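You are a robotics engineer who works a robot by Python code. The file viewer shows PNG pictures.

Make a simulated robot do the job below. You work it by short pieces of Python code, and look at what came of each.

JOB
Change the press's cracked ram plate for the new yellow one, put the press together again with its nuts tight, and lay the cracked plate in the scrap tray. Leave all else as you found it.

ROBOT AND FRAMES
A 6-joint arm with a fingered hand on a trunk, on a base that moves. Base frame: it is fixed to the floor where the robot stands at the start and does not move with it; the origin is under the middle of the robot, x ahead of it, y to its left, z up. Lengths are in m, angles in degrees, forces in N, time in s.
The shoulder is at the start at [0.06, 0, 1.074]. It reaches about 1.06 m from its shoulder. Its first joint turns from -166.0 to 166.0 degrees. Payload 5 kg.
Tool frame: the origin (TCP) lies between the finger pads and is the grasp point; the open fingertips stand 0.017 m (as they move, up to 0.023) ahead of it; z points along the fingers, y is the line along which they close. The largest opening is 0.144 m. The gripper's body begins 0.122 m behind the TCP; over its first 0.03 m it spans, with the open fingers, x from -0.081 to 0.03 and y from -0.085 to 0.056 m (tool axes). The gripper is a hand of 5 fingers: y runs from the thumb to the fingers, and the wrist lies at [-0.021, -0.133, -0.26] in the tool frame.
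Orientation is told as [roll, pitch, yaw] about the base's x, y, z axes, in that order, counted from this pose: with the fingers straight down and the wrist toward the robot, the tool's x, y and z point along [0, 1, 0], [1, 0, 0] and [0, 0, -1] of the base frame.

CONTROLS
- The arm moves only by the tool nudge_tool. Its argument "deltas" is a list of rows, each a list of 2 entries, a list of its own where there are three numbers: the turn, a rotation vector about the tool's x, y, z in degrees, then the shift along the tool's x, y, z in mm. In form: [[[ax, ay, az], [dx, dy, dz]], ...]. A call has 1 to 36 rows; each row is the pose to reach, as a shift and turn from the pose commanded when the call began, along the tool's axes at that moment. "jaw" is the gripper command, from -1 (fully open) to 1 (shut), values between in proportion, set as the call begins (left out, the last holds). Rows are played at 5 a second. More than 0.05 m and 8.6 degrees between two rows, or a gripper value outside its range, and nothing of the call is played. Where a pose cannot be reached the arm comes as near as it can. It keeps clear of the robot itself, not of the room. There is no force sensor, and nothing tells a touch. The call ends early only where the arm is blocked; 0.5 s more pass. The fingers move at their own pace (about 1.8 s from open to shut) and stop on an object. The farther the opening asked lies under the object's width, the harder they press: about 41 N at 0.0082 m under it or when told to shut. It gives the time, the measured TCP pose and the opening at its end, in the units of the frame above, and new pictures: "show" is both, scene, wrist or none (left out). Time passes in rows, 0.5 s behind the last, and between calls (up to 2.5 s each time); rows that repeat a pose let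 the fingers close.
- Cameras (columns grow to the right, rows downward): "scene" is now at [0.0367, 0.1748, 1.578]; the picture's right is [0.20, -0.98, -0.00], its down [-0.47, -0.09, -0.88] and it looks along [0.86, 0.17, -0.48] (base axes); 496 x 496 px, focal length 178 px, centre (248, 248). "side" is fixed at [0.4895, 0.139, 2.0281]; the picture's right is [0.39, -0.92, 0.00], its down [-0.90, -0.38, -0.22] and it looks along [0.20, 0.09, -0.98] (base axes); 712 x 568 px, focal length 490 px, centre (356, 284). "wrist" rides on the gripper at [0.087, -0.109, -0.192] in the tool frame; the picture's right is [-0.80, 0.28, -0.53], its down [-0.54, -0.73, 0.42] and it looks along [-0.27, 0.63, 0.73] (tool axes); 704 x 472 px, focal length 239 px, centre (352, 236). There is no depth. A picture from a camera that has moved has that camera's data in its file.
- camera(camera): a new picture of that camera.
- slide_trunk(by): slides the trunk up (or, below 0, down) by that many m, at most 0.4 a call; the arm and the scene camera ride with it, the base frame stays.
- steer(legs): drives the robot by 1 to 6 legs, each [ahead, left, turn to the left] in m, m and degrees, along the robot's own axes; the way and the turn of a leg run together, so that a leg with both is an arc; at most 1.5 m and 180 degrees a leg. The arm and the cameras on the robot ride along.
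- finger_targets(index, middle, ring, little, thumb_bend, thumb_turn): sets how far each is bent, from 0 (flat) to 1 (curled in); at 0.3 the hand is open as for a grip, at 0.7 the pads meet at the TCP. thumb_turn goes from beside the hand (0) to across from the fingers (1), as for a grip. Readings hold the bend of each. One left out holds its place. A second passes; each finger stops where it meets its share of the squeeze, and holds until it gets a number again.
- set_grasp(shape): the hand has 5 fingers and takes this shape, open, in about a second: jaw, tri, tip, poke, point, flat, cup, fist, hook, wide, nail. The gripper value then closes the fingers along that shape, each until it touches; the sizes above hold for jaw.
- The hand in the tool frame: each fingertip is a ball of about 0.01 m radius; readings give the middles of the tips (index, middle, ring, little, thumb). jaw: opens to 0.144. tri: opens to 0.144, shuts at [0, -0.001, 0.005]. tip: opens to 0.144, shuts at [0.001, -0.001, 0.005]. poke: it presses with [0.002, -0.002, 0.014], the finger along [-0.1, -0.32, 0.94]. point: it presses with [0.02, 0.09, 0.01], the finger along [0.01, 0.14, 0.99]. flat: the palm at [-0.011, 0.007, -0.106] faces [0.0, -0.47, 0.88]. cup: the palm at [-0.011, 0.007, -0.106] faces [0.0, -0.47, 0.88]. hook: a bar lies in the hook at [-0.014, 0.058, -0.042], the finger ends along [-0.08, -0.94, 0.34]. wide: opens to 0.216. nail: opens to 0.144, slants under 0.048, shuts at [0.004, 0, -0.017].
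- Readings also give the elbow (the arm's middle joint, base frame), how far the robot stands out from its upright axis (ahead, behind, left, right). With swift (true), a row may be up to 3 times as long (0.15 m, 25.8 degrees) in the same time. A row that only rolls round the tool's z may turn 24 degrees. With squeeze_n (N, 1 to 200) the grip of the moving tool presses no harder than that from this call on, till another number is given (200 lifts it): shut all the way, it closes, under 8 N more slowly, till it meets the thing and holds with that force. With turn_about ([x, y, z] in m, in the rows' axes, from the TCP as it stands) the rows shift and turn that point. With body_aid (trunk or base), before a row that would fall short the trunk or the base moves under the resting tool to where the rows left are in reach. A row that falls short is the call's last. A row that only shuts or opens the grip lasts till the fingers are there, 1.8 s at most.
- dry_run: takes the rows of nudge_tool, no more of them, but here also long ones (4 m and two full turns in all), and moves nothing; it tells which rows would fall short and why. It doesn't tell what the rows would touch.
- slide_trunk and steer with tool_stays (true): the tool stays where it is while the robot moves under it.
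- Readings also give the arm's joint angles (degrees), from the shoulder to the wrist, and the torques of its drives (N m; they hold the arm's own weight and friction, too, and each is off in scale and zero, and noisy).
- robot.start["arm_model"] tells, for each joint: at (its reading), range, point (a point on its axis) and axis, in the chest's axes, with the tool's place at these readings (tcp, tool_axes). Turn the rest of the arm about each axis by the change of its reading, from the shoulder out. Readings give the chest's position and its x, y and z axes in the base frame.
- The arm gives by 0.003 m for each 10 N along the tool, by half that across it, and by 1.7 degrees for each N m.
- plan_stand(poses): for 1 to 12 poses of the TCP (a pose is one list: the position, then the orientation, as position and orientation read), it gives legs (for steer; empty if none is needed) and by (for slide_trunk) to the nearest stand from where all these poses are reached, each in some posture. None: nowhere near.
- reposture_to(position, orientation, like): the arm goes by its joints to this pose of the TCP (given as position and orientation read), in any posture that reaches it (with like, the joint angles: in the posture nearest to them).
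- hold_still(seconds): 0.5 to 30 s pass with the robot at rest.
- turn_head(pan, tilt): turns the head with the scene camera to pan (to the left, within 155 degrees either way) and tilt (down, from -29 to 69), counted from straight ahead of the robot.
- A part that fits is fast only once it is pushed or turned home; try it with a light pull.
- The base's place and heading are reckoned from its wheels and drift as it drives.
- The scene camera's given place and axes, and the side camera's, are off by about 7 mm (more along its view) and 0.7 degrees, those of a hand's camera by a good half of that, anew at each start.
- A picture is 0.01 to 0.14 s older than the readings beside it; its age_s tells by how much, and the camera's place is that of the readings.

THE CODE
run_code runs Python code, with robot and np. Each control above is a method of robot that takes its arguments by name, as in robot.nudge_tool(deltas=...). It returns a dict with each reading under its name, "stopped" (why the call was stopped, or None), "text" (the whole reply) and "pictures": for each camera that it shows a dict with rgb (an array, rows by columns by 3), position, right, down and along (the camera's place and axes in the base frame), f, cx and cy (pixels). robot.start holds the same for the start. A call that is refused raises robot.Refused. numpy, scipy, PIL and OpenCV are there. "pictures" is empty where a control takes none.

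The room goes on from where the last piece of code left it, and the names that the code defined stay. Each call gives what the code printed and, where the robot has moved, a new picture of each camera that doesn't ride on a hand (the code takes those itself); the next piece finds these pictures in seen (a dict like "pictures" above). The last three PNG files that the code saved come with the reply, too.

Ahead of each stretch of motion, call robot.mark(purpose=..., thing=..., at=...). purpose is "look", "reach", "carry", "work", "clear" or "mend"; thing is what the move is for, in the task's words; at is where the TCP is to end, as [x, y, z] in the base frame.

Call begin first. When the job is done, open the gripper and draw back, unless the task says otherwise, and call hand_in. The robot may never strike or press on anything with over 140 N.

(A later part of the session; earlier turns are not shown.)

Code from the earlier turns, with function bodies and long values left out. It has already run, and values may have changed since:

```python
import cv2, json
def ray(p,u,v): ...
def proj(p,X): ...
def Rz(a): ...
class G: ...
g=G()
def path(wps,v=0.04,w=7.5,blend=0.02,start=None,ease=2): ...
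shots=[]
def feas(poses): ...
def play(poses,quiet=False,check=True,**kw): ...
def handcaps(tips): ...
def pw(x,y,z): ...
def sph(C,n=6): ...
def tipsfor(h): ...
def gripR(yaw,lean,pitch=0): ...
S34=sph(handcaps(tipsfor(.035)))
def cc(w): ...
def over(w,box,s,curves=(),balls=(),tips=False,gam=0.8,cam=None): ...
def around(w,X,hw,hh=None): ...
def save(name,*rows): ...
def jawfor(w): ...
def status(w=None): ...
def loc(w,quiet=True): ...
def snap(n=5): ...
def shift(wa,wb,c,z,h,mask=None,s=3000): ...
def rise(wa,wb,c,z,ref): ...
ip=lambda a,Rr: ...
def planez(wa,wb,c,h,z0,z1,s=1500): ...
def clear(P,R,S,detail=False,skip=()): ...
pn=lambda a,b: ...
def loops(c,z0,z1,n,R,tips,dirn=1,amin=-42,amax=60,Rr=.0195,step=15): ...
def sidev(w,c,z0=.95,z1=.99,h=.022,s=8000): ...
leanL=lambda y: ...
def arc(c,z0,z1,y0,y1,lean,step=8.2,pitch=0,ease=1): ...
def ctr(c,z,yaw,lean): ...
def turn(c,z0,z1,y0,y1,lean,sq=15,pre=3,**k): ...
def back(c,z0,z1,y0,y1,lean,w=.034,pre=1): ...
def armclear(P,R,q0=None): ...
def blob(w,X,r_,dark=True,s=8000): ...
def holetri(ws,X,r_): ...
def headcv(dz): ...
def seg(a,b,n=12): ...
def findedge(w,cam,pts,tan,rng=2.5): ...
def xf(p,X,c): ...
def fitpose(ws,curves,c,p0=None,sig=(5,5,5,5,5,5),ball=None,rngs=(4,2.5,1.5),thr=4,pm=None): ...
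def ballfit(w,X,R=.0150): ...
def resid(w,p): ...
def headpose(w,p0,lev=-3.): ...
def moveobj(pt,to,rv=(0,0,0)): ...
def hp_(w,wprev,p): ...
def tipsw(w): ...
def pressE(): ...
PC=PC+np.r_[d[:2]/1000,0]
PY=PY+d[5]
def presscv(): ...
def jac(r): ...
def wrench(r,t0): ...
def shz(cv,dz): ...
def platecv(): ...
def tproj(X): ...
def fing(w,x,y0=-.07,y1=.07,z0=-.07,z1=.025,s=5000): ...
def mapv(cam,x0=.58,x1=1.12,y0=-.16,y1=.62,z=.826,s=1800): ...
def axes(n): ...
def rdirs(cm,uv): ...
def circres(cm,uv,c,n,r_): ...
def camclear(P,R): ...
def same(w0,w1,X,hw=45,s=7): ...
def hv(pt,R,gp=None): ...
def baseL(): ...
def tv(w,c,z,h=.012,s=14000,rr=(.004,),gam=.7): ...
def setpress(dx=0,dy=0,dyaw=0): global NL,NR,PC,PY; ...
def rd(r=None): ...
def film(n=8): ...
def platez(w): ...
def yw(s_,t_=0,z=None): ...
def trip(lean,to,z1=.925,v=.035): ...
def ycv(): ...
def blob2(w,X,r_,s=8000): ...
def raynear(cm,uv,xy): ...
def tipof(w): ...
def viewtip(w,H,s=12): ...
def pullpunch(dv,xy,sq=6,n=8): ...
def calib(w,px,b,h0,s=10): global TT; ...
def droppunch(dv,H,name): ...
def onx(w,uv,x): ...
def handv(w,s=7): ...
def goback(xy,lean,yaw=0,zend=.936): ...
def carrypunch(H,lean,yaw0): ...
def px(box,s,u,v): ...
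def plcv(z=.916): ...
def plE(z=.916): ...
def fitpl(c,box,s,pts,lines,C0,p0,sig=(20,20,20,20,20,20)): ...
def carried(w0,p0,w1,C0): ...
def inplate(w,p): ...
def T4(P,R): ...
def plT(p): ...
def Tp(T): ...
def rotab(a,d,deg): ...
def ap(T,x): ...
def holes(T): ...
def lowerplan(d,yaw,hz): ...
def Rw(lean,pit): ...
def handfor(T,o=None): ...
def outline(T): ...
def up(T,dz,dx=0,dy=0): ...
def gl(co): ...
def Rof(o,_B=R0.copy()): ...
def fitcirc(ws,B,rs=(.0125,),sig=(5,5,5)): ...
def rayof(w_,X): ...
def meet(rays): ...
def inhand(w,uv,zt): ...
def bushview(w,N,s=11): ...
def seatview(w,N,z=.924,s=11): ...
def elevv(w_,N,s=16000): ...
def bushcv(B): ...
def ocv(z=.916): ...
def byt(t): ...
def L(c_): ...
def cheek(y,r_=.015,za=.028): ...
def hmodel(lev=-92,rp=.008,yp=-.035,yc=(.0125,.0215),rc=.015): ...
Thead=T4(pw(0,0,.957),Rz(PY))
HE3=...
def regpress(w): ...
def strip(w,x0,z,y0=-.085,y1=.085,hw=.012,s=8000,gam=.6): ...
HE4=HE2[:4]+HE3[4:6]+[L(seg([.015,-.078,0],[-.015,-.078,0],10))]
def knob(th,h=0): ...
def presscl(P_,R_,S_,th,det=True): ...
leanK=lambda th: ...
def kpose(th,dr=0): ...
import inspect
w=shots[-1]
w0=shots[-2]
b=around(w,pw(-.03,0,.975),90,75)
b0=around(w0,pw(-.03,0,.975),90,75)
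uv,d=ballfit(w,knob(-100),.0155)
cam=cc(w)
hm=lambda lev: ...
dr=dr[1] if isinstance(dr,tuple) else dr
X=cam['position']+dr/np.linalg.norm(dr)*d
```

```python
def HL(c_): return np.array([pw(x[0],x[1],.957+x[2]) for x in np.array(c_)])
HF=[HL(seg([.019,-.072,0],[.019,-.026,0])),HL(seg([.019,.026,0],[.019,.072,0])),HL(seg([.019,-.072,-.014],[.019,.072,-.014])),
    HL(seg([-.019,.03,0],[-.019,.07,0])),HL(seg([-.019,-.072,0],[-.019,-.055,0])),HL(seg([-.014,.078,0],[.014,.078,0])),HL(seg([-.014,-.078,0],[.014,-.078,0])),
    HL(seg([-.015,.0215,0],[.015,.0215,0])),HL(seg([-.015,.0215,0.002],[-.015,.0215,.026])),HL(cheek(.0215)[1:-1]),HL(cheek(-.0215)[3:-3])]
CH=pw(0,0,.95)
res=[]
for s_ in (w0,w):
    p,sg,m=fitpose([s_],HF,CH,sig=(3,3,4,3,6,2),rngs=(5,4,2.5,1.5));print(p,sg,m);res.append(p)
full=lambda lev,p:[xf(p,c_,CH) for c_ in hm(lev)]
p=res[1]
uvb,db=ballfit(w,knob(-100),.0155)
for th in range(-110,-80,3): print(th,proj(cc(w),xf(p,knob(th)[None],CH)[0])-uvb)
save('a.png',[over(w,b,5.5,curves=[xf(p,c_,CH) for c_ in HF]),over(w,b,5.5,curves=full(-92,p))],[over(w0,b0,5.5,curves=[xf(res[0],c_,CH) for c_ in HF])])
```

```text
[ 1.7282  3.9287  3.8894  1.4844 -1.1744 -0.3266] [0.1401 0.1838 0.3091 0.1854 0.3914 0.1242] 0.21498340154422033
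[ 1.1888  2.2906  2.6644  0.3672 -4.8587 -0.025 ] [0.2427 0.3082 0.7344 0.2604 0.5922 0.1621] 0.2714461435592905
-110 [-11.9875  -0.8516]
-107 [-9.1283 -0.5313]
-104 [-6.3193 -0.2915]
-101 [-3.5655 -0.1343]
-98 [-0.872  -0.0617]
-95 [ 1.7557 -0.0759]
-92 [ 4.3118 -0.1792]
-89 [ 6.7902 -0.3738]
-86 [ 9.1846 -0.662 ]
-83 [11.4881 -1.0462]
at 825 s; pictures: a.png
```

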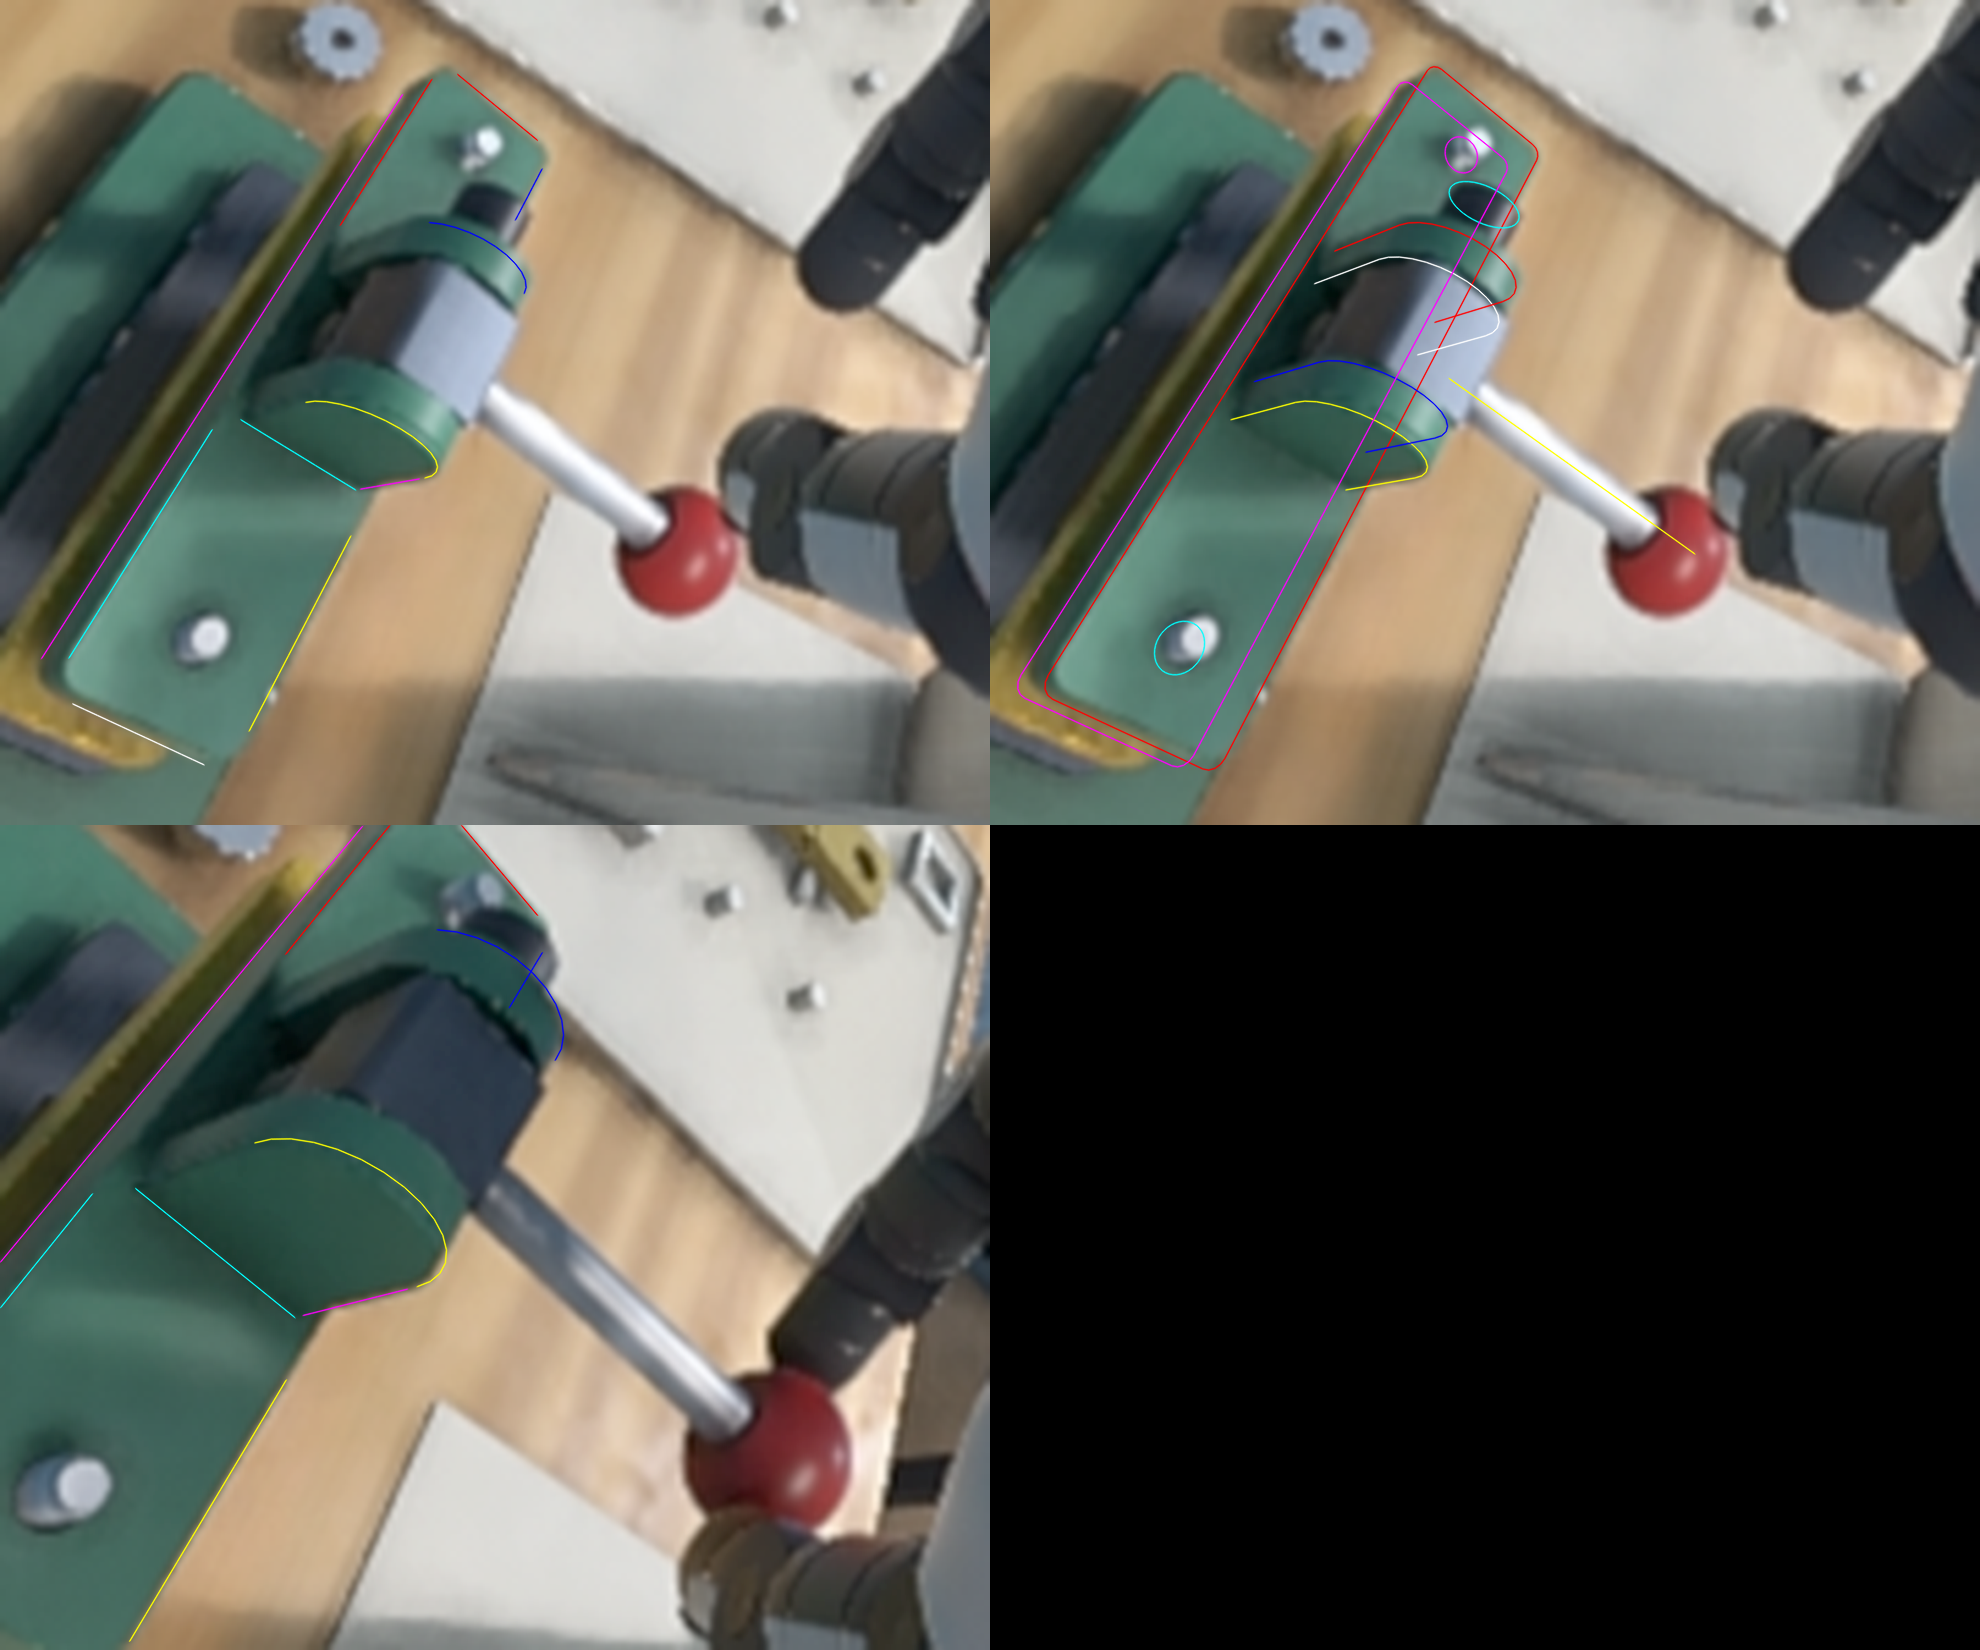

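```python
L_=[]
for i,s_ in enumerate(shots):
    if 'pose' not in s_: continue
    c=cc(s_);X=pw(0,0,.985);d=X-c['position'];u,v=proj(c,X)
    if d@c['along']>0 and 30<u<670 and 30<v<440:
        q=(c['position']-X)@Rz(PY)
        L_.append((i,s_['r'].get('clock'),np.round(q,3).tolist()))
for x in L_: print(x)
```

```text
(0, 8.2, [-0.395, -0.136, 0.294])
(1, 11.1, [-0.307, 0.037, 0.318])
(2, 13.8, [-0.099, -0.014, 0.31])
(3, 15.6, [-0.052, 0.042, 0.224])
(4, 17.1, [-0.055, 0.049, 0.194])
(5, 18.8, [-0.055, 0.048, 0.193])
(6, 21.4, [-0.118, -0.075, 0.194])
(7, 24.9, [-0.048, 0.049, 0.196])
(8, 25.5, [-0.049, 0.051, 0.194])
(9, 26.6, [-0.071, 0.037, 0.194])
(10, 27.6, [-0.088, 0.022, 0.194])
(11, 29.8, [-0.115, -0.092, 0.194])
(12, 34.1, [-0.042, 0.055, 0.194])
(13, 38.2, [-0.114, -0.093, 0.195])
(14, 42.5, [-0.043, 0.053, 0.195])
(15, 46.6, [-0.114, -0.093, 0.195])
(16, 50.6, [-0.042, 0.053, 0.195])
(17, 54.6, [-0.114, -0.092, 0.196])
(18, 62.5, [-0.114, -0.091, 0.196])
(19, 70.7, [-0.114, -0.093, 0.195])
(20, 78.9, [-0.113, -0.093, 0.196])
(21, 86.8, [-0.115, -0.092, 0.196])
(22, 94.1, [-0.113, -0.093, 0.196])
(23, 100.8, [-0.115, -0.091, 0.196])
(24, 107.9, [-0.114, -0.093, 0.197])
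(25, 114.7, [-0.114, -0.092, 0.197])
(26, 116.9, [-0.105, -0.005, 0.198])
(27, 123.3, [-0.104, -0.004, 0.199])
(28, 129.7, [-0.105, -0.005, 0.2])
(29, 136.2, [-0.105, -0.005, 0.2])
(30, 138.4, [-0.118, -0.066, 0.198])
(31, 140.1, [-0.105, -0.005, 0.199])
(32, 141.2, [-0.118, -0.014, 0.199])
(33, 142.0, [-0.117, -0.012, 0.199])
(34, 142.9, [-0.117, 0.002, 0.199])
(35, 148.9, [-0.114, -0.093, 0.2])
(36, 155.8, [-0.114, -0.093, 0.2])
(37, 162.9, [-0.114, -0.093, 0.2])
(38, 170.3, [-0.115, -0.092, 0.202])
(39, 172.0, [-0.115, -0.092, 0.231])
(40, 174.0, [-0.091, -0.106, 0.075])
(42, 179.8, [0.031, 0.278, 0.136])
(43, 181.3, [0.067, 0.264, 0.107])
(44, 183.1, [0.025, 0.274, 0.103])
(45, 185.0, [-0.127, 0.23, 0.104])
(46, 187.4, [-0.084, 0.257, 0.105])
(47, 197.6, [-0.083, 0.257, 0.107])
(48, 204.2, [-0.181, 0.103, 0.139])
(49, 208.4, [0.077, 0.265, 0.098])
(50, 231.7, [-0.182, 0.101, 0.139])
(51, 236.0, [0.077, 0.265, 0.1])
(52, 270.9, [0.077, 0.265, 0.103])
(53, 297.5, [0.077, 0.265, 0.105])
(54, 300.3, [-0.127, 0.23, 0.109])
(55, 306.3, [-0.126, 0.232, 0.111])
(56, 311.9, [-0.129, 0.234, 0.111])
(57, 317.3, [-0.128, 0.235, 0.11])
(58, 319.6, [-0.005, 0.275, 0.11])
(59, 324.9, [-0.183, 0.112, 0.141])
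(60, 333.4, [-0.184, 0.107, 0.144])
(61, 336.9, [-0.087, 0.233, 0.14])
(62, 340.7, [-0.184, 0.116, 0.141])
(63, 343.2, [-0.087, 0.234, 0.138])
(64, 345.2, [-0.12, 0.21, 0.136])
(65, 346.2, [-0.154, 0.178, 0.137])
(66, 347.6, [-0.129, 0.202, 0.137])
(67, 349.5, [-0.129, 0.202, 0.136])
(68, 350.5, [-0.129, 0.202, 0.143])
(69, 353.1, [0.005, 0.321, 0.009])
(70, 354.3, [0.005, 0.321, -0.001])
(71, 360.3, [-0.105, -0.09, 0.254])
(72, 362.0, [-0.103, -0.055, 0.21])
(73, 363.4, [-0.104, -0.055, 0.21])
(74, 364.4, [-0.105, -0.055, 0.215])
(75, 365.3, [-0.105, -0.056, 0.224])
(76, 370.3, [-0.118, -0.345, 0.141])
(77, 372.4, [-0.117, -0.354, 0.127])
(78, 376.6, [-0.117, -0.351, 0.117])
(79, 377.7, [-0.116, -0.352, 0.111])
(80, 381.5, [-0.116, -0.403, 0.163])
(81, 386.1, [-0.109, 0.098, 0.21])
(82, 387.7, [-0.106, 0.09, 0.14])
(83, 389.2, [-0.107, 0.091, 0.141])
(84, 390.2, [-0.107, 0.09, 0.15])
(85, 392.6, [-0.017, 0.005, 0.213])
(88, 403.8, [-0.106, 0.094, 0.178])
(89, 405.3, [-0.106, 0.091, 0.117])
(90, 406.7, [-0.106, 0.092, 0.12])
(91, 407.6, [-0.1, 0.09, 0.136])
(92, 416.6, [-0.108, 0.09, 0.163])
(93, 422.6, [-0.108, 0.089, 0.163])
(94, 425.0, [-0.111, 0.089, 0.113])
(95, 426.9, [-0.113, 0.091, 0.13])
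(96, 433.7, [-0.113, 0.092, 0.178])
(97, 436.1, [-0.113, 0.092, 0.178])
(98, 437.6, [-0.11, 0.091, 0.119])
(99, 439.5, [-0.108, 0.092, 0.121])
(100, 440.2, [-0.109, 0.091, 0.12])
(101, 442.1, [-0.109, 0.092, 0.119])
(102, 443.0, [-0.109, 0.092, 0.123])
(103, 444.5, [-0.108, 0.131, 0.097])
(104, 445.4, [-0.108, 0.131, 0.096])
(105, 446.8, [-0.109, 0.131, 0.114])
(106, 451.6, [-0.109, 0.137, 0.086])
(107, 453.1, [-0.107, 0.141, 0.108])
(108, 458.0, [-0.111, -0.022, 0.212])
(109, 464.1, [-0.11, -0.022, 0.171])
(110, 465.6, [-0.108, 0.0, 0.135])
(111, 466.7, [-0.108, -0.001, 0.126])
(112, 468.2, [-0.107, -0.002, 0.129])
(113, 471.4, [-0.108, -0.001, 0.136])
(114, 472.7, [-0.109, -0.0, 0.165])
(115, 474.0, [-0.109, -0.002, 0.199])
(116, 477.1, [-0.174, -0.16, 0.085])
(118, 482.1, [-0.175, -0.16, 0.098])
(119, 485.8, [-0.108, 0.13, 0.135])
(120, 488.2, [-0.108, 0.129, 0.125])
(121, 490.1, [-0.109, 0.129, 0.16])
(122, 493.0, [-0.11, 0.128, 0.124])
(123, 495.4, [-0.11, 0.128, 0.125])
(124, 497.8, [-0.109, 0.129, 0.134])
(125, 499.8, [-0.11, 0.129, 0.134])
(126, 503.4, [-0.108, 0.135, 0.125])
(127, 505.9, [-0.109, 0.134, 0.128])
(128, 512.4, [-0.108, 0.141, 0.161])
(129, 513.9, [-0.109, 0.138, 0.142])
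(130, 519.2, [-0.11, 0.137, 0.149])
(131, 527.2, [-0.109, 0.133, 0.094])
(132, 529.7, [-0.109, 0.135, 0.112])
(133, 534.3, [-0.11, 0.132, 0.118])
(134, 535.7, [-0.11, 0.116, 0.109])
(135, 537.6, [-0.109, 0.116, 0.11])
(136, 538.3, [-0.109, 0.117, 0.122])
(137, 551.7, [-0.107, 0.128, 0.136])
(138, 552.8, [-0.108, 0.126, 0.126])
(139, 554.9, [-0.108, 0.127, 0.125])
(140, 555.6, [-0.108, 0.127, 0.126])
(141, 556.5, [-0.108, 0.126, 0.126])
(142, 557.3, [-0.108, 0.127, 0.129])
(143, 558.3, [-0.109, 0.126, 0.13])
(144, 559.1, [-0.109, 0.126, 0.132])
(145, 561.2, [-0.108, 0.126, 0.153])
(146, 563.3, [-0.108, 0.127, 0.205])
(147, 567.4, [-0.208, -0.113, 0.062])
(148, 570.8, [-0.208, -0.113, 0.087])
(149, 574.1, [-0.108, 0.121, 0.119])
(150, 575.0, [-0.109, 0.12, 0.11])
(151, 577.3, [-0.109, 0.12, 0.11])
(152, 580.0, [-0.109, 0.12, 0.126])
(153, 582.2, [-0.109, 0.12, 0.165])
(159, 599.5, [-0.109, 0.119, 0.107])
(160, 602.6, [-0.108, 0.12, 0.097])
(161, 605.1, [-0.108, 0.12, 0.11])
(162, 610.2, [-0.108, 0.12, 0.097])
(163, 612.1, [-0.109, 0.12, 0.108])
(164, 613.9, [-0.138, 0.039, 0.125])
(165, 617.5, [-0.14, 0.041, 0.112])
(166, 618.7, [-0.14, 0.04, 0.115])
(167, 619.8, [-0.139, 0.04, 0.119])
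(168, 621.1, [-0.139, 0.04, 0.122])
(169, 623.3, [-0.14, 0.04, 0.167])
(173, 640.2, [-0.144, -0.029, 0.125])
(174, 643.8, [-0.145, -0.028, 0.113])
(175, 648.9, [-0.143, -0.029, 0.167])
(181, 666.6, [-0.109, 0.123, 0.153])
(182, 668.4, [-0.111, 0.125, 0.1])
(183, 670.7, [-0.108, 0.126, 0.113])
(184, 675.3, [-0.109, 0.124, 0.101])
(185, 676.3, [-0.11, 0.126, 0.097])
(186, 678.6, [-0.108, 0.127, 0.088])
(187, 680.9, [-0.11, 0.127, 0.1])
(188, 682.6, [-0.069, 0.134, 0.133])
(189, 684.9, [-0.051, 0.14, 0.182])
(190, 684.9, [-0.051, 0.14, 0.182])
(191, 686.8, [-0.071, 0.142, 0.164])
(192, 688.6, [-0.092, 0.141, 0.144])
(193, 692.1, [-0.179, 0.035, 0.141])
(194, 693.8, [-0.182, 0.039, 0.136])
(195, 696.3, [-0.124, 0.065, 0.216])
(203, 724.4, [-0.112, 0.121, 0.18])
(204, 727.0, [-0.109, 0.119, 0.114])
(205, 728.1, [-0.11, 0.119, 0.109])
(206, 730.5, [-0.111, 0.12, 0.109])
(207, 734.2, [-0.23, -0.1, 0.084])
(208, 735.6, [-0.226, -0.103, 0.052])
(209, 739.0, [-0.229, -0.104, 0.088])
(210, 742.4, [-0.124, 0.128, 0.201])
(211, 744.1, [-0.124, 0.127, 0.176])
(212, 745.6, [-0.124, 0.126, 0.164])
(213, 749.4, [-0.123, 0.127, 0.166])
(214, 753.5, [-0.212, -0.124, 0.077])
(217, 760.0, [-0.124, 0.003, 0.201])
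(218, 762.1, [-0.124, 0.004, 0.165])
(219, 766.5, [-0.125, 0.004, 0.173])
(223, 779.6, [-0.109, 0.103, 0.182])
(224, 781.2, [-0.11, 0.104, 0.155])
(225, 782.7, [-0.11, 0.103, 0.14])
(226, 785.7, [-0.11, 0.103, 0.157])
(227, 788.1, [-0.111, 0.093, 0.153])
(232, 805.1, [0.086, 0.11, 0.22])
(233, 805.1, [0.086, 0.11, 0.22])
(234, 810.0, [0.087, 0.109, 0.207])
(235, 811.8, [0.088, 0.11, 0.195])
(236, 815.9, [0.087, 0.11, 0.239])
(237, 818.0, [0.06, 0.109, 0.141])
(238, 819.0, [0.059, 0.115, 0.109])
(239, 822.7, [0.064, 0.113, 0.154])
(240, 824.8, [0.083, 0.113, 0.262])
at 825 s; pictures: none, as the robot has not moved
```

```python
def crop(i,X,hw,hh=None,W=480,**k):
    s_=shots[i];b=around(s_,X,hw,hh);return over(s_,b,W/(2*hw),**k)
X=pw(0,0,.98)
save('a.png',[crop(0,X,30),crop(1,X,30),crop(2,X,35),crop(40,X,90)],[crop(42,X,40),crop(48,X,50),crop(59,X,50),crop(69,X,40)],[crop(235,X,50),crop(237,X,70),crop(238,X,80),crop(239,X,70)])
```

```text
at 825 s; pictures: a.png
```

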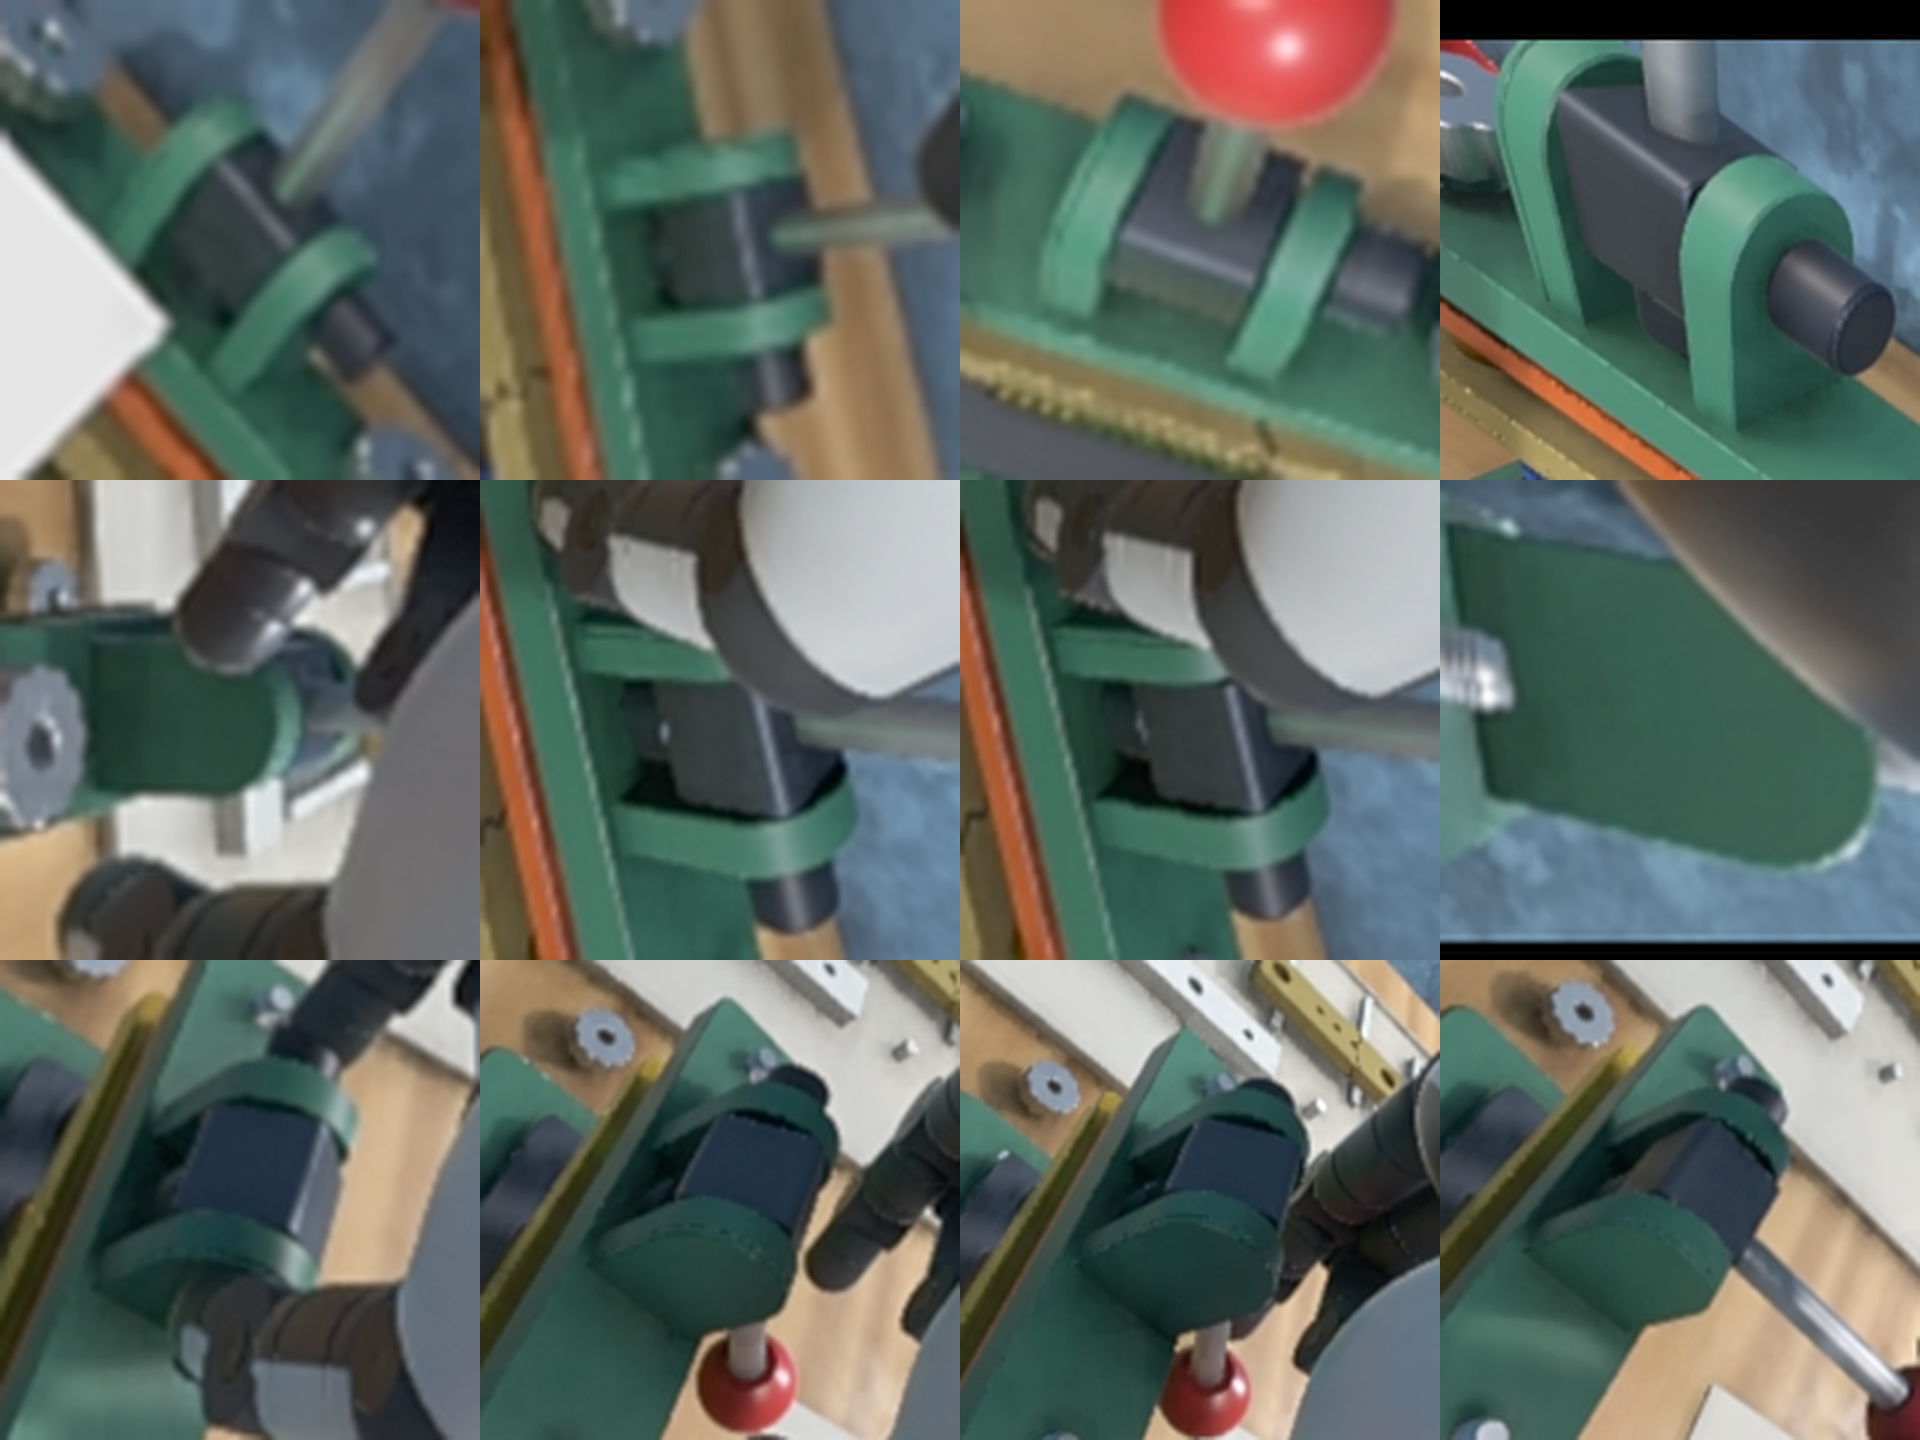

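```python
import types
print(np.round(S34[108:132],4))
Kn=xf(res[1],knob(-97)[None],CH)[0];print(Kn,(Kn-PC)@Rz(PY),PC)
pinw=xf(res[1],pw(0,0,.985)[None],CH)[0];print((pinw-PC)@Rz(PY))
```

```text
[[ 0.     -0.048  -0.026   0.011 ]
 [ 0.     -0.0456 -0.02    0.011 ]
 [ 0.     -0.0432 -0.014   0.011 ]
 [ 0.     -0.0408 -0.008   0.011 ]
 [ 0.     -0.0384 -0.002   0.011 ]
 [ 0.     -0.036   0.004   0.011 ]
 [-0.021  -0.06   -0.165   0.035 ]
 [-0.021  -0.0662 -0.1728  0.035 ]
 [-0.021  -0.0724 -0.1806  0.035 ]
 [-0.021  -0.0786 -0.1884  0.035 ]
 [-0.021  -0.0848 -0.1962  0.035 ]
 [-0.021  -0.091  -0.204   0.035 ]
 [-0.021  -0.105  -0.223   0.05  ]
 [-0.021  -0.1106 -0.2304  0.05  ]
 [-0.021  -0.1162 -0.2378  0.05  ]
 [-0.021  -0.1218 -0.2452  0.05  ]
 [-0.021  -0.1274 -0.2526  0.05  ]
 [-0.021  -0.133  -0.26    0.05  ]
 [ 0.095  -0.115  -0.2     0.018 ]
 [ 0.078  -0.1102 -0.2     0.018 ]
 [ 0.061  -0.1054 -0.2     0.018 ]
 [ 0.044  -0.1006 -0.2     0.018 ]
 [ 0.027  -0.0958 -0.2     0.018 ]
 [ 0.01   -0.091  -0.2     0.018 ]]
[0.794  0.3943 0.9685] [-0.0924  0.0022  0.9685] [0.8864 0.3972 0.    ]
[-0.0017  0.0022  0.9875]
at 825 s; pictures: none, as the robot has not moved
```

```python
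S20=sph(handcaps(tipsfor(.021)));S33=sph(handcaps(tipsfor(.033)))
GC=np.array([.0004,-.0003,.0049]);bC=np.array([.002,.0006,.0025])
leanC=lambda th: float(np.interp(th,[-105,-80,-55,-30,0],[-18,-24,-23,-17,-12]))
def cpose(th,d=.0165):
    px_=np.interp(th,[-102,-80,-45,-10,0],[-.0017,.002,.002,.001,.001]);pz_=np.interp(th,[-102,-80,-45,0],[.9875,.988,.990,.9865])
    ph=np.radians(th)-d/.0927
    R_=gripR(-90,leanC(th),-1.5)
    return (pw(px_+.0927*np.sin(ph),.002,pz_+.0927*np.cos(ph))+bC-R_@GC,R_)
print(robot.start['arm_model'])
for th in (-102,-90,-80,-70,-60,-45,-30,-15,0):
    P_,R_=cpose(th);a=armclear(P_,R_);print(th,np.round(P_,4),presscl(P_,R_,S20,th),a[0],np.round(a[1]),camclear(P_,R_))
Pa,Ra=cpose(-102,.020)
pre=(Pa-Ra[:,2]*.045,Ra)
ps=path([pre,(Pa,Ra)],v=.035,blend=.02)
Kc=Kn
for P_,R_ in ps:
    H_=P_+S33[:,:3]@R_.T;print(np.round(P_,4),presscl(P_,R_,S33,0),round(float((np.linalg.norm(H_-Kc,axis=1)-S33[:,3]-.0155).min()),4))
print(feas(ps+[cpose(t) for t in range(-95,1,8)]))
```

```text
{'at': [48.46, -8.98, 0.0, 120.66, 22.15, 56.33, -83.78], 'range': [[-164.0, 164.0], [-84.0, 118.0], [0.0, 0.0], [2.0, 147.0], [-164.0, 164.0], [-164.0, 164.0], [-172.0, 172.0]], 'point': [[0.0597, 0.0002, -0.1714], [0.0597, 0.0002, 0.0003], [0.0487, 0.0126, 0.1051], [0.0486, 0.0127, 0.3558], [0.1391, -0.0895, 0.3437], [0.311, -0.2835, 0.2407], [0.3532, -0.2835, 0.1848]], 'axis': [[0.0003, -0.0002, -1.0], [0.7485, 0.6632, 0.0001], [0.0, 0.0, 0.0], [0.7485, 0.6632, 0.0001], [0.6164, -0.6956, -0.369], [0.9885, 0.0938, 0.1189], [0.602, -0.0001, -0.7985]], 'slides': [False, False, False, False, False, False, False], 'tcp': [0.4445, -0.2623, -0.0194], 'tool_axes': [[0.0, 1.0, -0.0001], [1.0, 0.0, 0.0003], [0.0003, -0.0001, -1.0]]}
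-102 [0.8021 0.3948 0.9598] ('cheek', 0.032, 0.038) 0.118 [-21.  39.   0.  72. -73. 121.  64.] 0.24
-90 [0.7989 0.3947 0.9786] ('card', 0.038, 0.038) 0.13 [-21.  40.   0.  69. -77. 128.  57.] 0.246
-80 [0.7993 0.3947 0.9948] ('card', 0.035, 0.035) 0.14 [-21.  41.   0.  64. -82. 135.  49.] 0.254
-70 [0.8007 0.3948 1.0115] ('card', 0.033, 0.033) 0.152 [-21.  41.   0.  63. -84. 138.  46.] 0.258
-60 [0.8047 0.395  1.0277] ('card', 0.039, 0.039) 0.163 [-21.  41.   0.  61. -87. 141.  43.] 0.265
-45 [0.8156 0.3956 1.0501] ('card', 0.054, 0.054) 0.18 [-21.  40.   0.  58. -89. 142.  41.] 0.28
-30 [0.8312 0.3965 1.0669] ('cheek', 0.057, 0.071) 0.193 [-21.  40.   0.  55. -89. 141.  42.] 0.296
-15 [0.8508 0.3976 1.0789] ('cheek', 0.059, 0.091) 0.197 [-21.  42.   0.  50. -91. 143.  41.] 0.316
0 [0.8735 0.3988 1.0851] ('cheek', 0.063, 0.11) 0.194 [-20.  45.   0.  43. -93. 144.  39.] 0.335
[0.8458 0.3953 1.0677] ('cheek', 0.051, 0.075) 0.0855
[0.8377 0.3958 1.0477] ('cheek', 0.038, 0.062) 0.0655
[0.8254 0.3964 1.0178] ('cheek', 0.034, 0.049) 0.0367
[0.8139 0.3963 0.9874] ('cheek', 0.036, 0.046) 0.0136
[0.8069 0.3954 0.9668] ('cheek', 0.033, 0.044) 0.0094
[0.8035 0.3949 0.9565] ('cheek', 0.032, 0.039) 0.0101
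(True, 'every row is in reach\nfingertips at the last pose, as now bent (base frame): [[0.861, 0.377, 1.076], [0.864, 0.406, 1.149], [0.843, 0.409, 1.166], [0.83, 0.411, 1.178], [0.859, 0.42, 1.077]]')
at 825 s; pictures: scene, side
```

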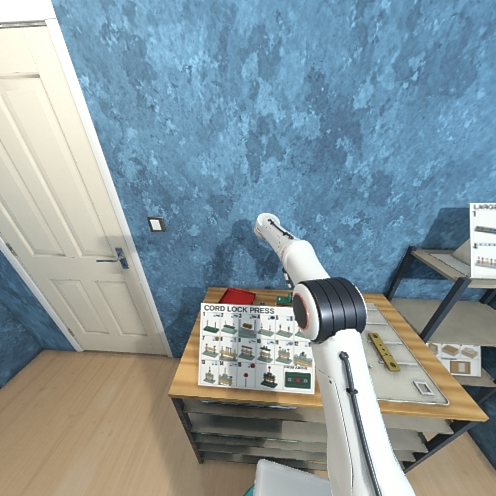

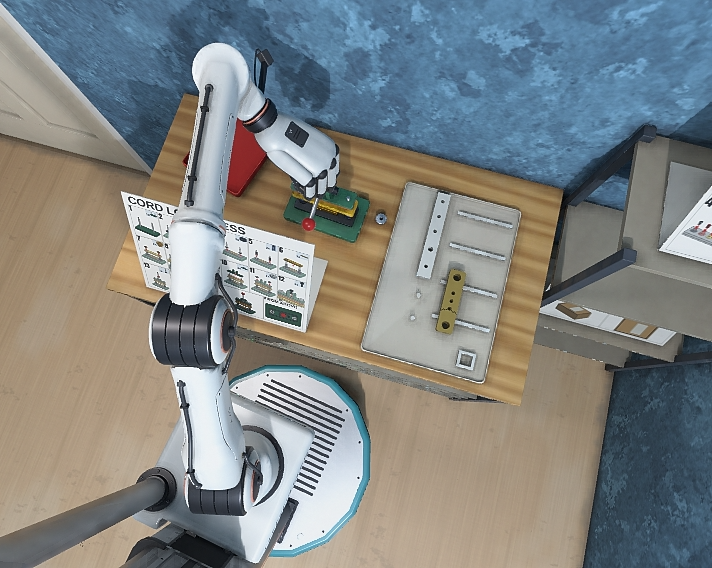

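```python
robot.mark(purpose="mend",thing="lever",at=[float(v) for v in Pa])
r=play(ps,jaw=jawfor(.046))
w=snap();status()
b=around(w,Kn,90,70)
save('a.png',over(w,b,5.5,balls=[(Kn,.0155)],tips=True))
uvb,db=ballfit(w,Kn,.0155);print(uvb,proj(cc(w),Kn),db,np.linalg.norm(Kn-cc(w)['position']))
```

```text
t 826.4 pos [0.8021 0.3935 0.9553] ori [-18.7, -1.9, -86.5] w 0.0451 err mm [-1.4 -1.4 -1.2] deg [-0.4 -0.   0.3] stop None
Traceback (most recent call last):
  File "code25", line 20, in snap
    w=avg('wrist',n);w['pose']=meas();w['r']={k:v for k,v in g.r.items() if k!='pictures'};shots.append(w);loc(w);return w
                                                                                                           ~~~^^^
  File "code25", line 8, in loc
    ua,ub=match(w,k)
          ~~~~~^^^^^
  File "code13", line 14, in match
    ka,da=feats(a);kb,db=feats(b)
          ~~~~~^^^
  File "code13", line 7, in feats
    gi=cv2.cvtColor(w['rgb'],cv2.COLOR_RGB2GRAY);k,d=sift.detectAndCompute(gi,255-hm)
                                                                              ~~~^~~
TypeError: unsupported operand type(s) for -: 'int' and 'function'
at 826 s; pictures: scene, side
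```

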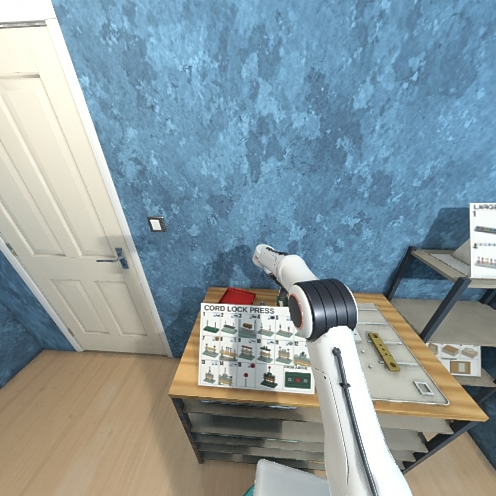

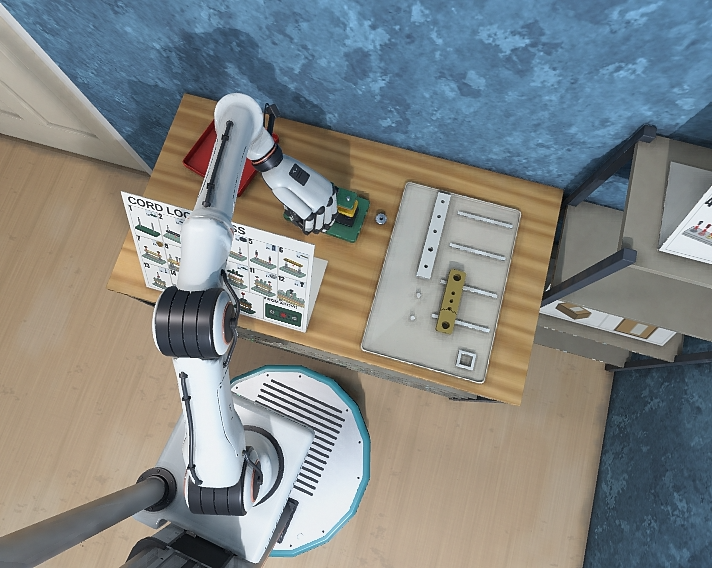

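```python
import linecache,re
hm=np.zeros((472,704),np.uint8)
cv2.fillPoly(hm,[np.array([(290,400),(310,315),(345,262),(355,220),(425,162),(480,168),(704,275),(704,472),(520,472),(490,345),(400,385),(315,415)])],255)
hmod=lambda lev:[c_+[0,0,.041] for c_ in hmodel(lev,.0085,-.038)]
# which of the names I set lately are used as globals by helpers?
used=set()
def names(co):
    s=set(co.co_names)
    for c_ in co.co_consts:
        if hasattr(c_,'co_names'): s|=names(c_)
    return s
for k_,v_ in list(globals().items()):
    if isinstance(v_,types.FunctionType) and v_.__code__.co_filename.startswith('code'): used|=names(v_.__code__)
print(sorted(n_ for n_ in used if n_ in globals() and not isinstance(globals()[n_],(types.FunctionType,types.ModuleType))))
w=shots[-1];loc(w);status()
b=around(w,Kn,90,70)
save('a.png',over(w,b,5.5,balls=[(Kn,.0155)],tips=True))
uvb,db=ballfit(w,Kn,.0155);print(uvb,proj(cc(w),Kn),db,np.linalg.norm(Kn-cc(w)['position']))
```

```text
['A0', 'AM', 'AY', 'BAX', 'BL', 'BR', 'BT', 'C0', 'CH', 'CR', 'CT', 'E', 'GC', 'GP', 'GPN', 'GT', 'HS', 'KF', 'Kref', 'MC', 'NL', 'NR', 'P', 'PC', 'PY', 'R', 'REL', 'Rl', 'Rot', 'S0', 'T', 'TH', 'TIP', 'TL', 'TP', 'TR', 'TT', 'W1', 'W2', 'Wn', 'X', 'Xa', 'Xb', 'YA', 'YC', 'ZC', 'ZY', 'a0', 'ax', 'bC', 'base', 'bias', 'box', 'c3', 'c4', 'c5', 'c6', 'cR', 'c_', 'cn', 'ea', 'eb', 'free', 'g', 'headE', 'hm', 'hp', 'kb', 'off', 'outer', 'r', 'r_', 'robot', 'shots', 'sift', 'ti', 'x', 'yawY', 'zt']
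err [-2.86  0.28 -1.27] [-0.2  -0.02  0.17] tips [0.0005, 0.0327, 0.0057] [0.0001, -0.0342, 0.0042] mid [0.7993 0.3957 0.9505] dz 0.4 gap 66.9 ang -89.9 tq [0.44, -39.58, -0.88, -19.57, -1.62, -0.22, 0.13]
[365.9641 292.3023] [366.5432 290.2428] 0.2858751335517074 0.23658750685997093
at 826 s; pictures: a.png
```

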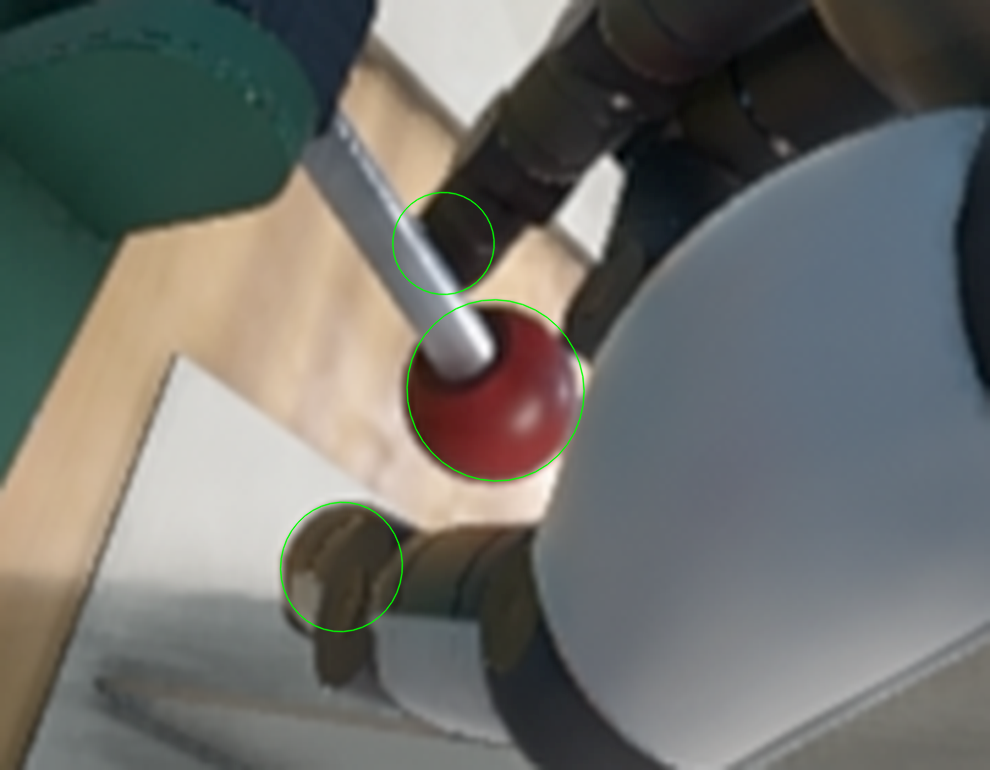

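```python
ps=[(Pa,Ra)]*3+[cpose(t) for t in (-102,-98,-93,-87,-81,-75,-70,-66)]
robot.mark(purpose="work",thing="lever",at=[float(v) for v in ps[-1][0]])
r=play(ps,jaw=jawfor(.019),squeeze_n=6)
w=snap();status()
def levlook(w,th,p0=None):
    p,sg,m=fitpose([w],HF,CH,p0=p0,sig=(3,3,4,3,6,2),rngs=(5,4,2.5,1.5));print('head',p,m)
    uvb,db=ballfit(w,knob(th,.003),.0155)
    ths=np.arange(th-25,th+25,.5);e_=[np.linalg.norm(proj(cc(w),xf(p,knob(t)[None],CH)[0])-uvb) for t in ths];t=ths[np.argmin(e_)];print('lever rel head',t,'res px',min(e_))
    b=around(w,pw(-.035,0,.995),115,90)
    save('a.png',[over(w,b,4.2),over(w,b,4.2,curves=[xf(p,c_,CH) for c_ in hmod(t)],balls=[(xf(p,knob(t)[None],CH)[0],.0155)],tips=True)])
    return p,t
levlook(w,-66,[1,2,3,0,0,0])
```

```text
t 829.9 pos [0.8016 0.3941 1.0167] ori [-23.4, -1.6, -86.9] w 0.0167 err mm [-0.4 -0.7 -1.4] deg [-0.1 -0.  -0.1] stop None
err [-1.52 -0.06 -2.62] [-0.07  0.02 -0.16] tips [0.0007, 0.0179, 0.006] [-0.0005, -0.0194, 0.004] mid [0.7985 0.3953 1.0108] dz -1.3 gap 37.4 ang -89.7 tq [0.24, -39.5, -0.59, -21.47, -1.74, -0.53, 0.08]
head [ 2.9955  5.5649  6.6345  1.8385  3.6412 -0.2688] 0.2613472394638935
lever rel head -67.5 res px 1.981736187719053
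at 832 s; pictures: scene, side, a.png
```

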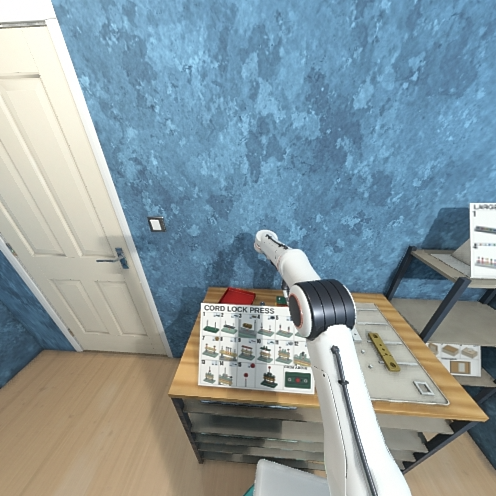

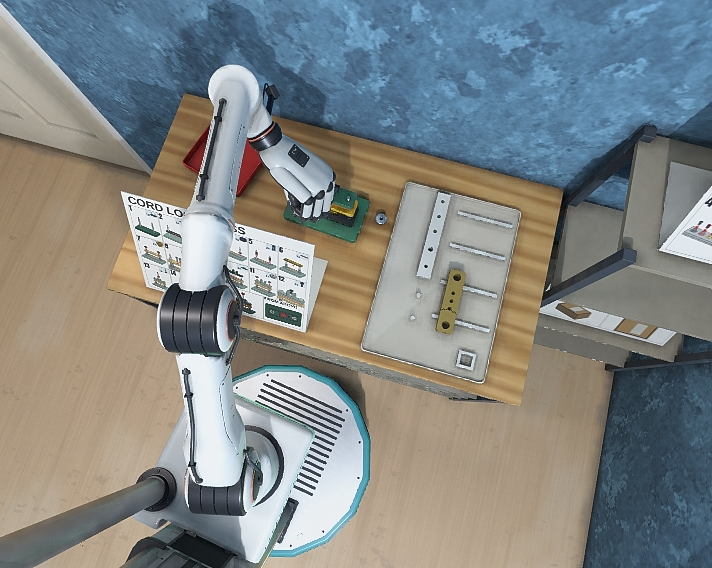

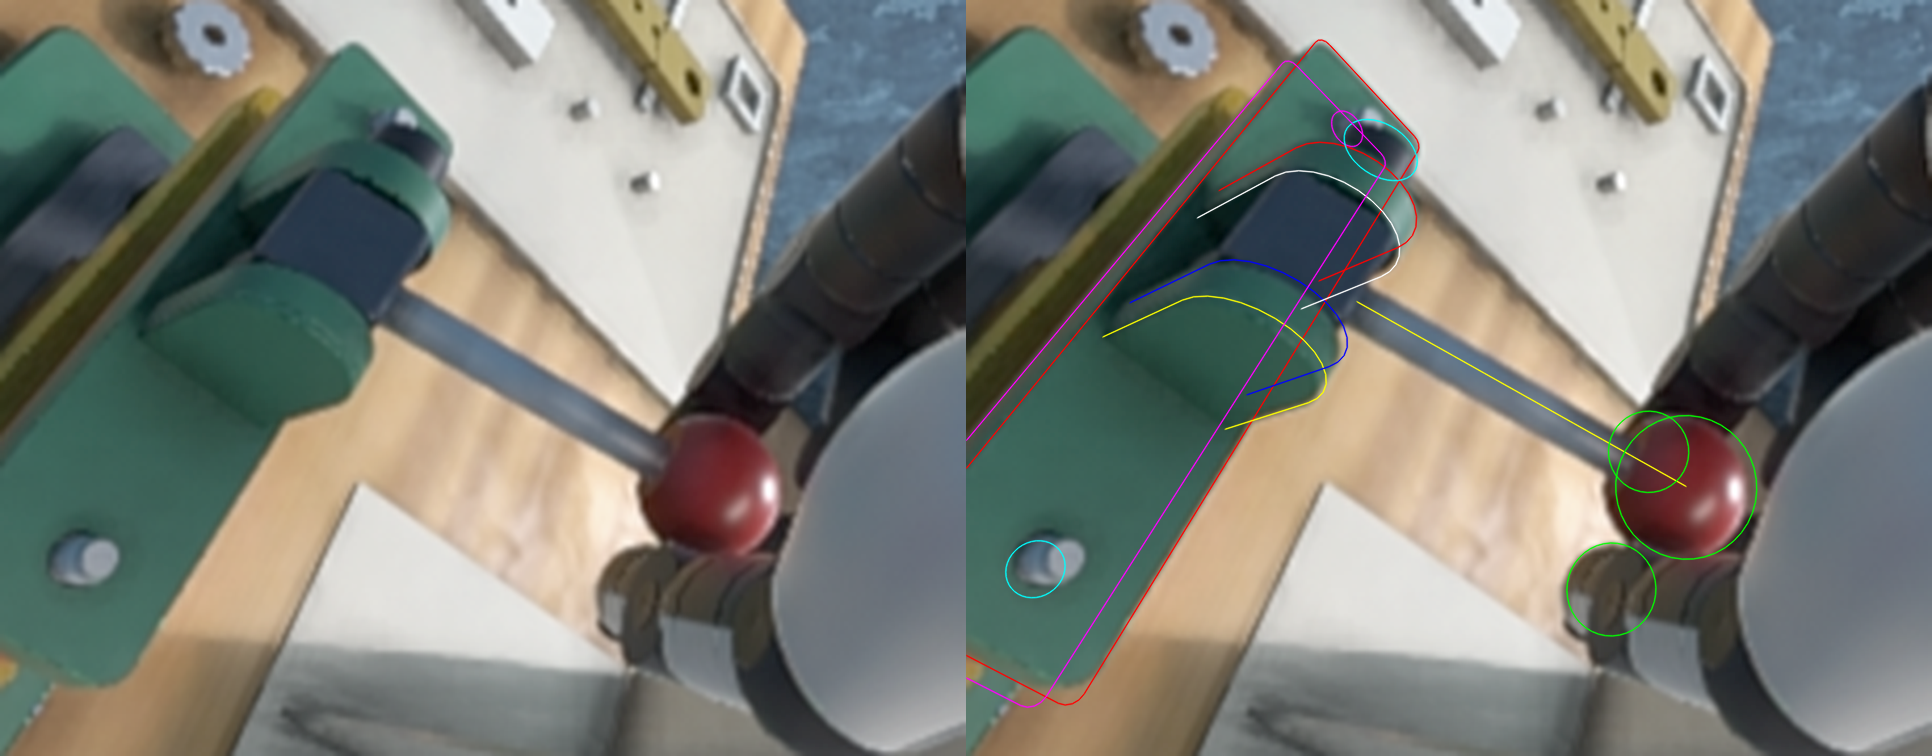

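```python
ps=[cpose(t,.0175) for t in (-62,-56,-50,-44,-38,-32,-26,-22)]
robot.mark(purpose="work",thing="lever",at=[float(v) for v in ps[-1][0]])
r=play(ps)
w=snap();status()
levlook(w,-20,[1,3,3,0,0,0])
```

```text
t 834.6 pos [0.8383 0.3964 1.0713] ori [-15.9, -1.6, -86.6] w 0.0128 err mm [-2.1 -0.6 -2.1] deg [-0.1  0.2  0.2] stop None
err [-2.13 -1.2  -1.22] [-0.07  0.15 -0.  ] tips [0.0009, 0.0147, 0.0043] [0.0005, -0.017, 0.0041] mid [0.8377 0.3968 1.068 ] dz 0.6 gap 31.7 ang -89.4 tq [0.5, -40.97, -0.69, -20.51, -1.79, -1.1, 0.05]
head [ 1.344   3.4613  3.9374  0.2235  0.1189 -0.0283] 0.2946298865367105
lever rel head -4.5 res px 2.1043494215428877
at 835 s; pictures: scene, side, a.png
```

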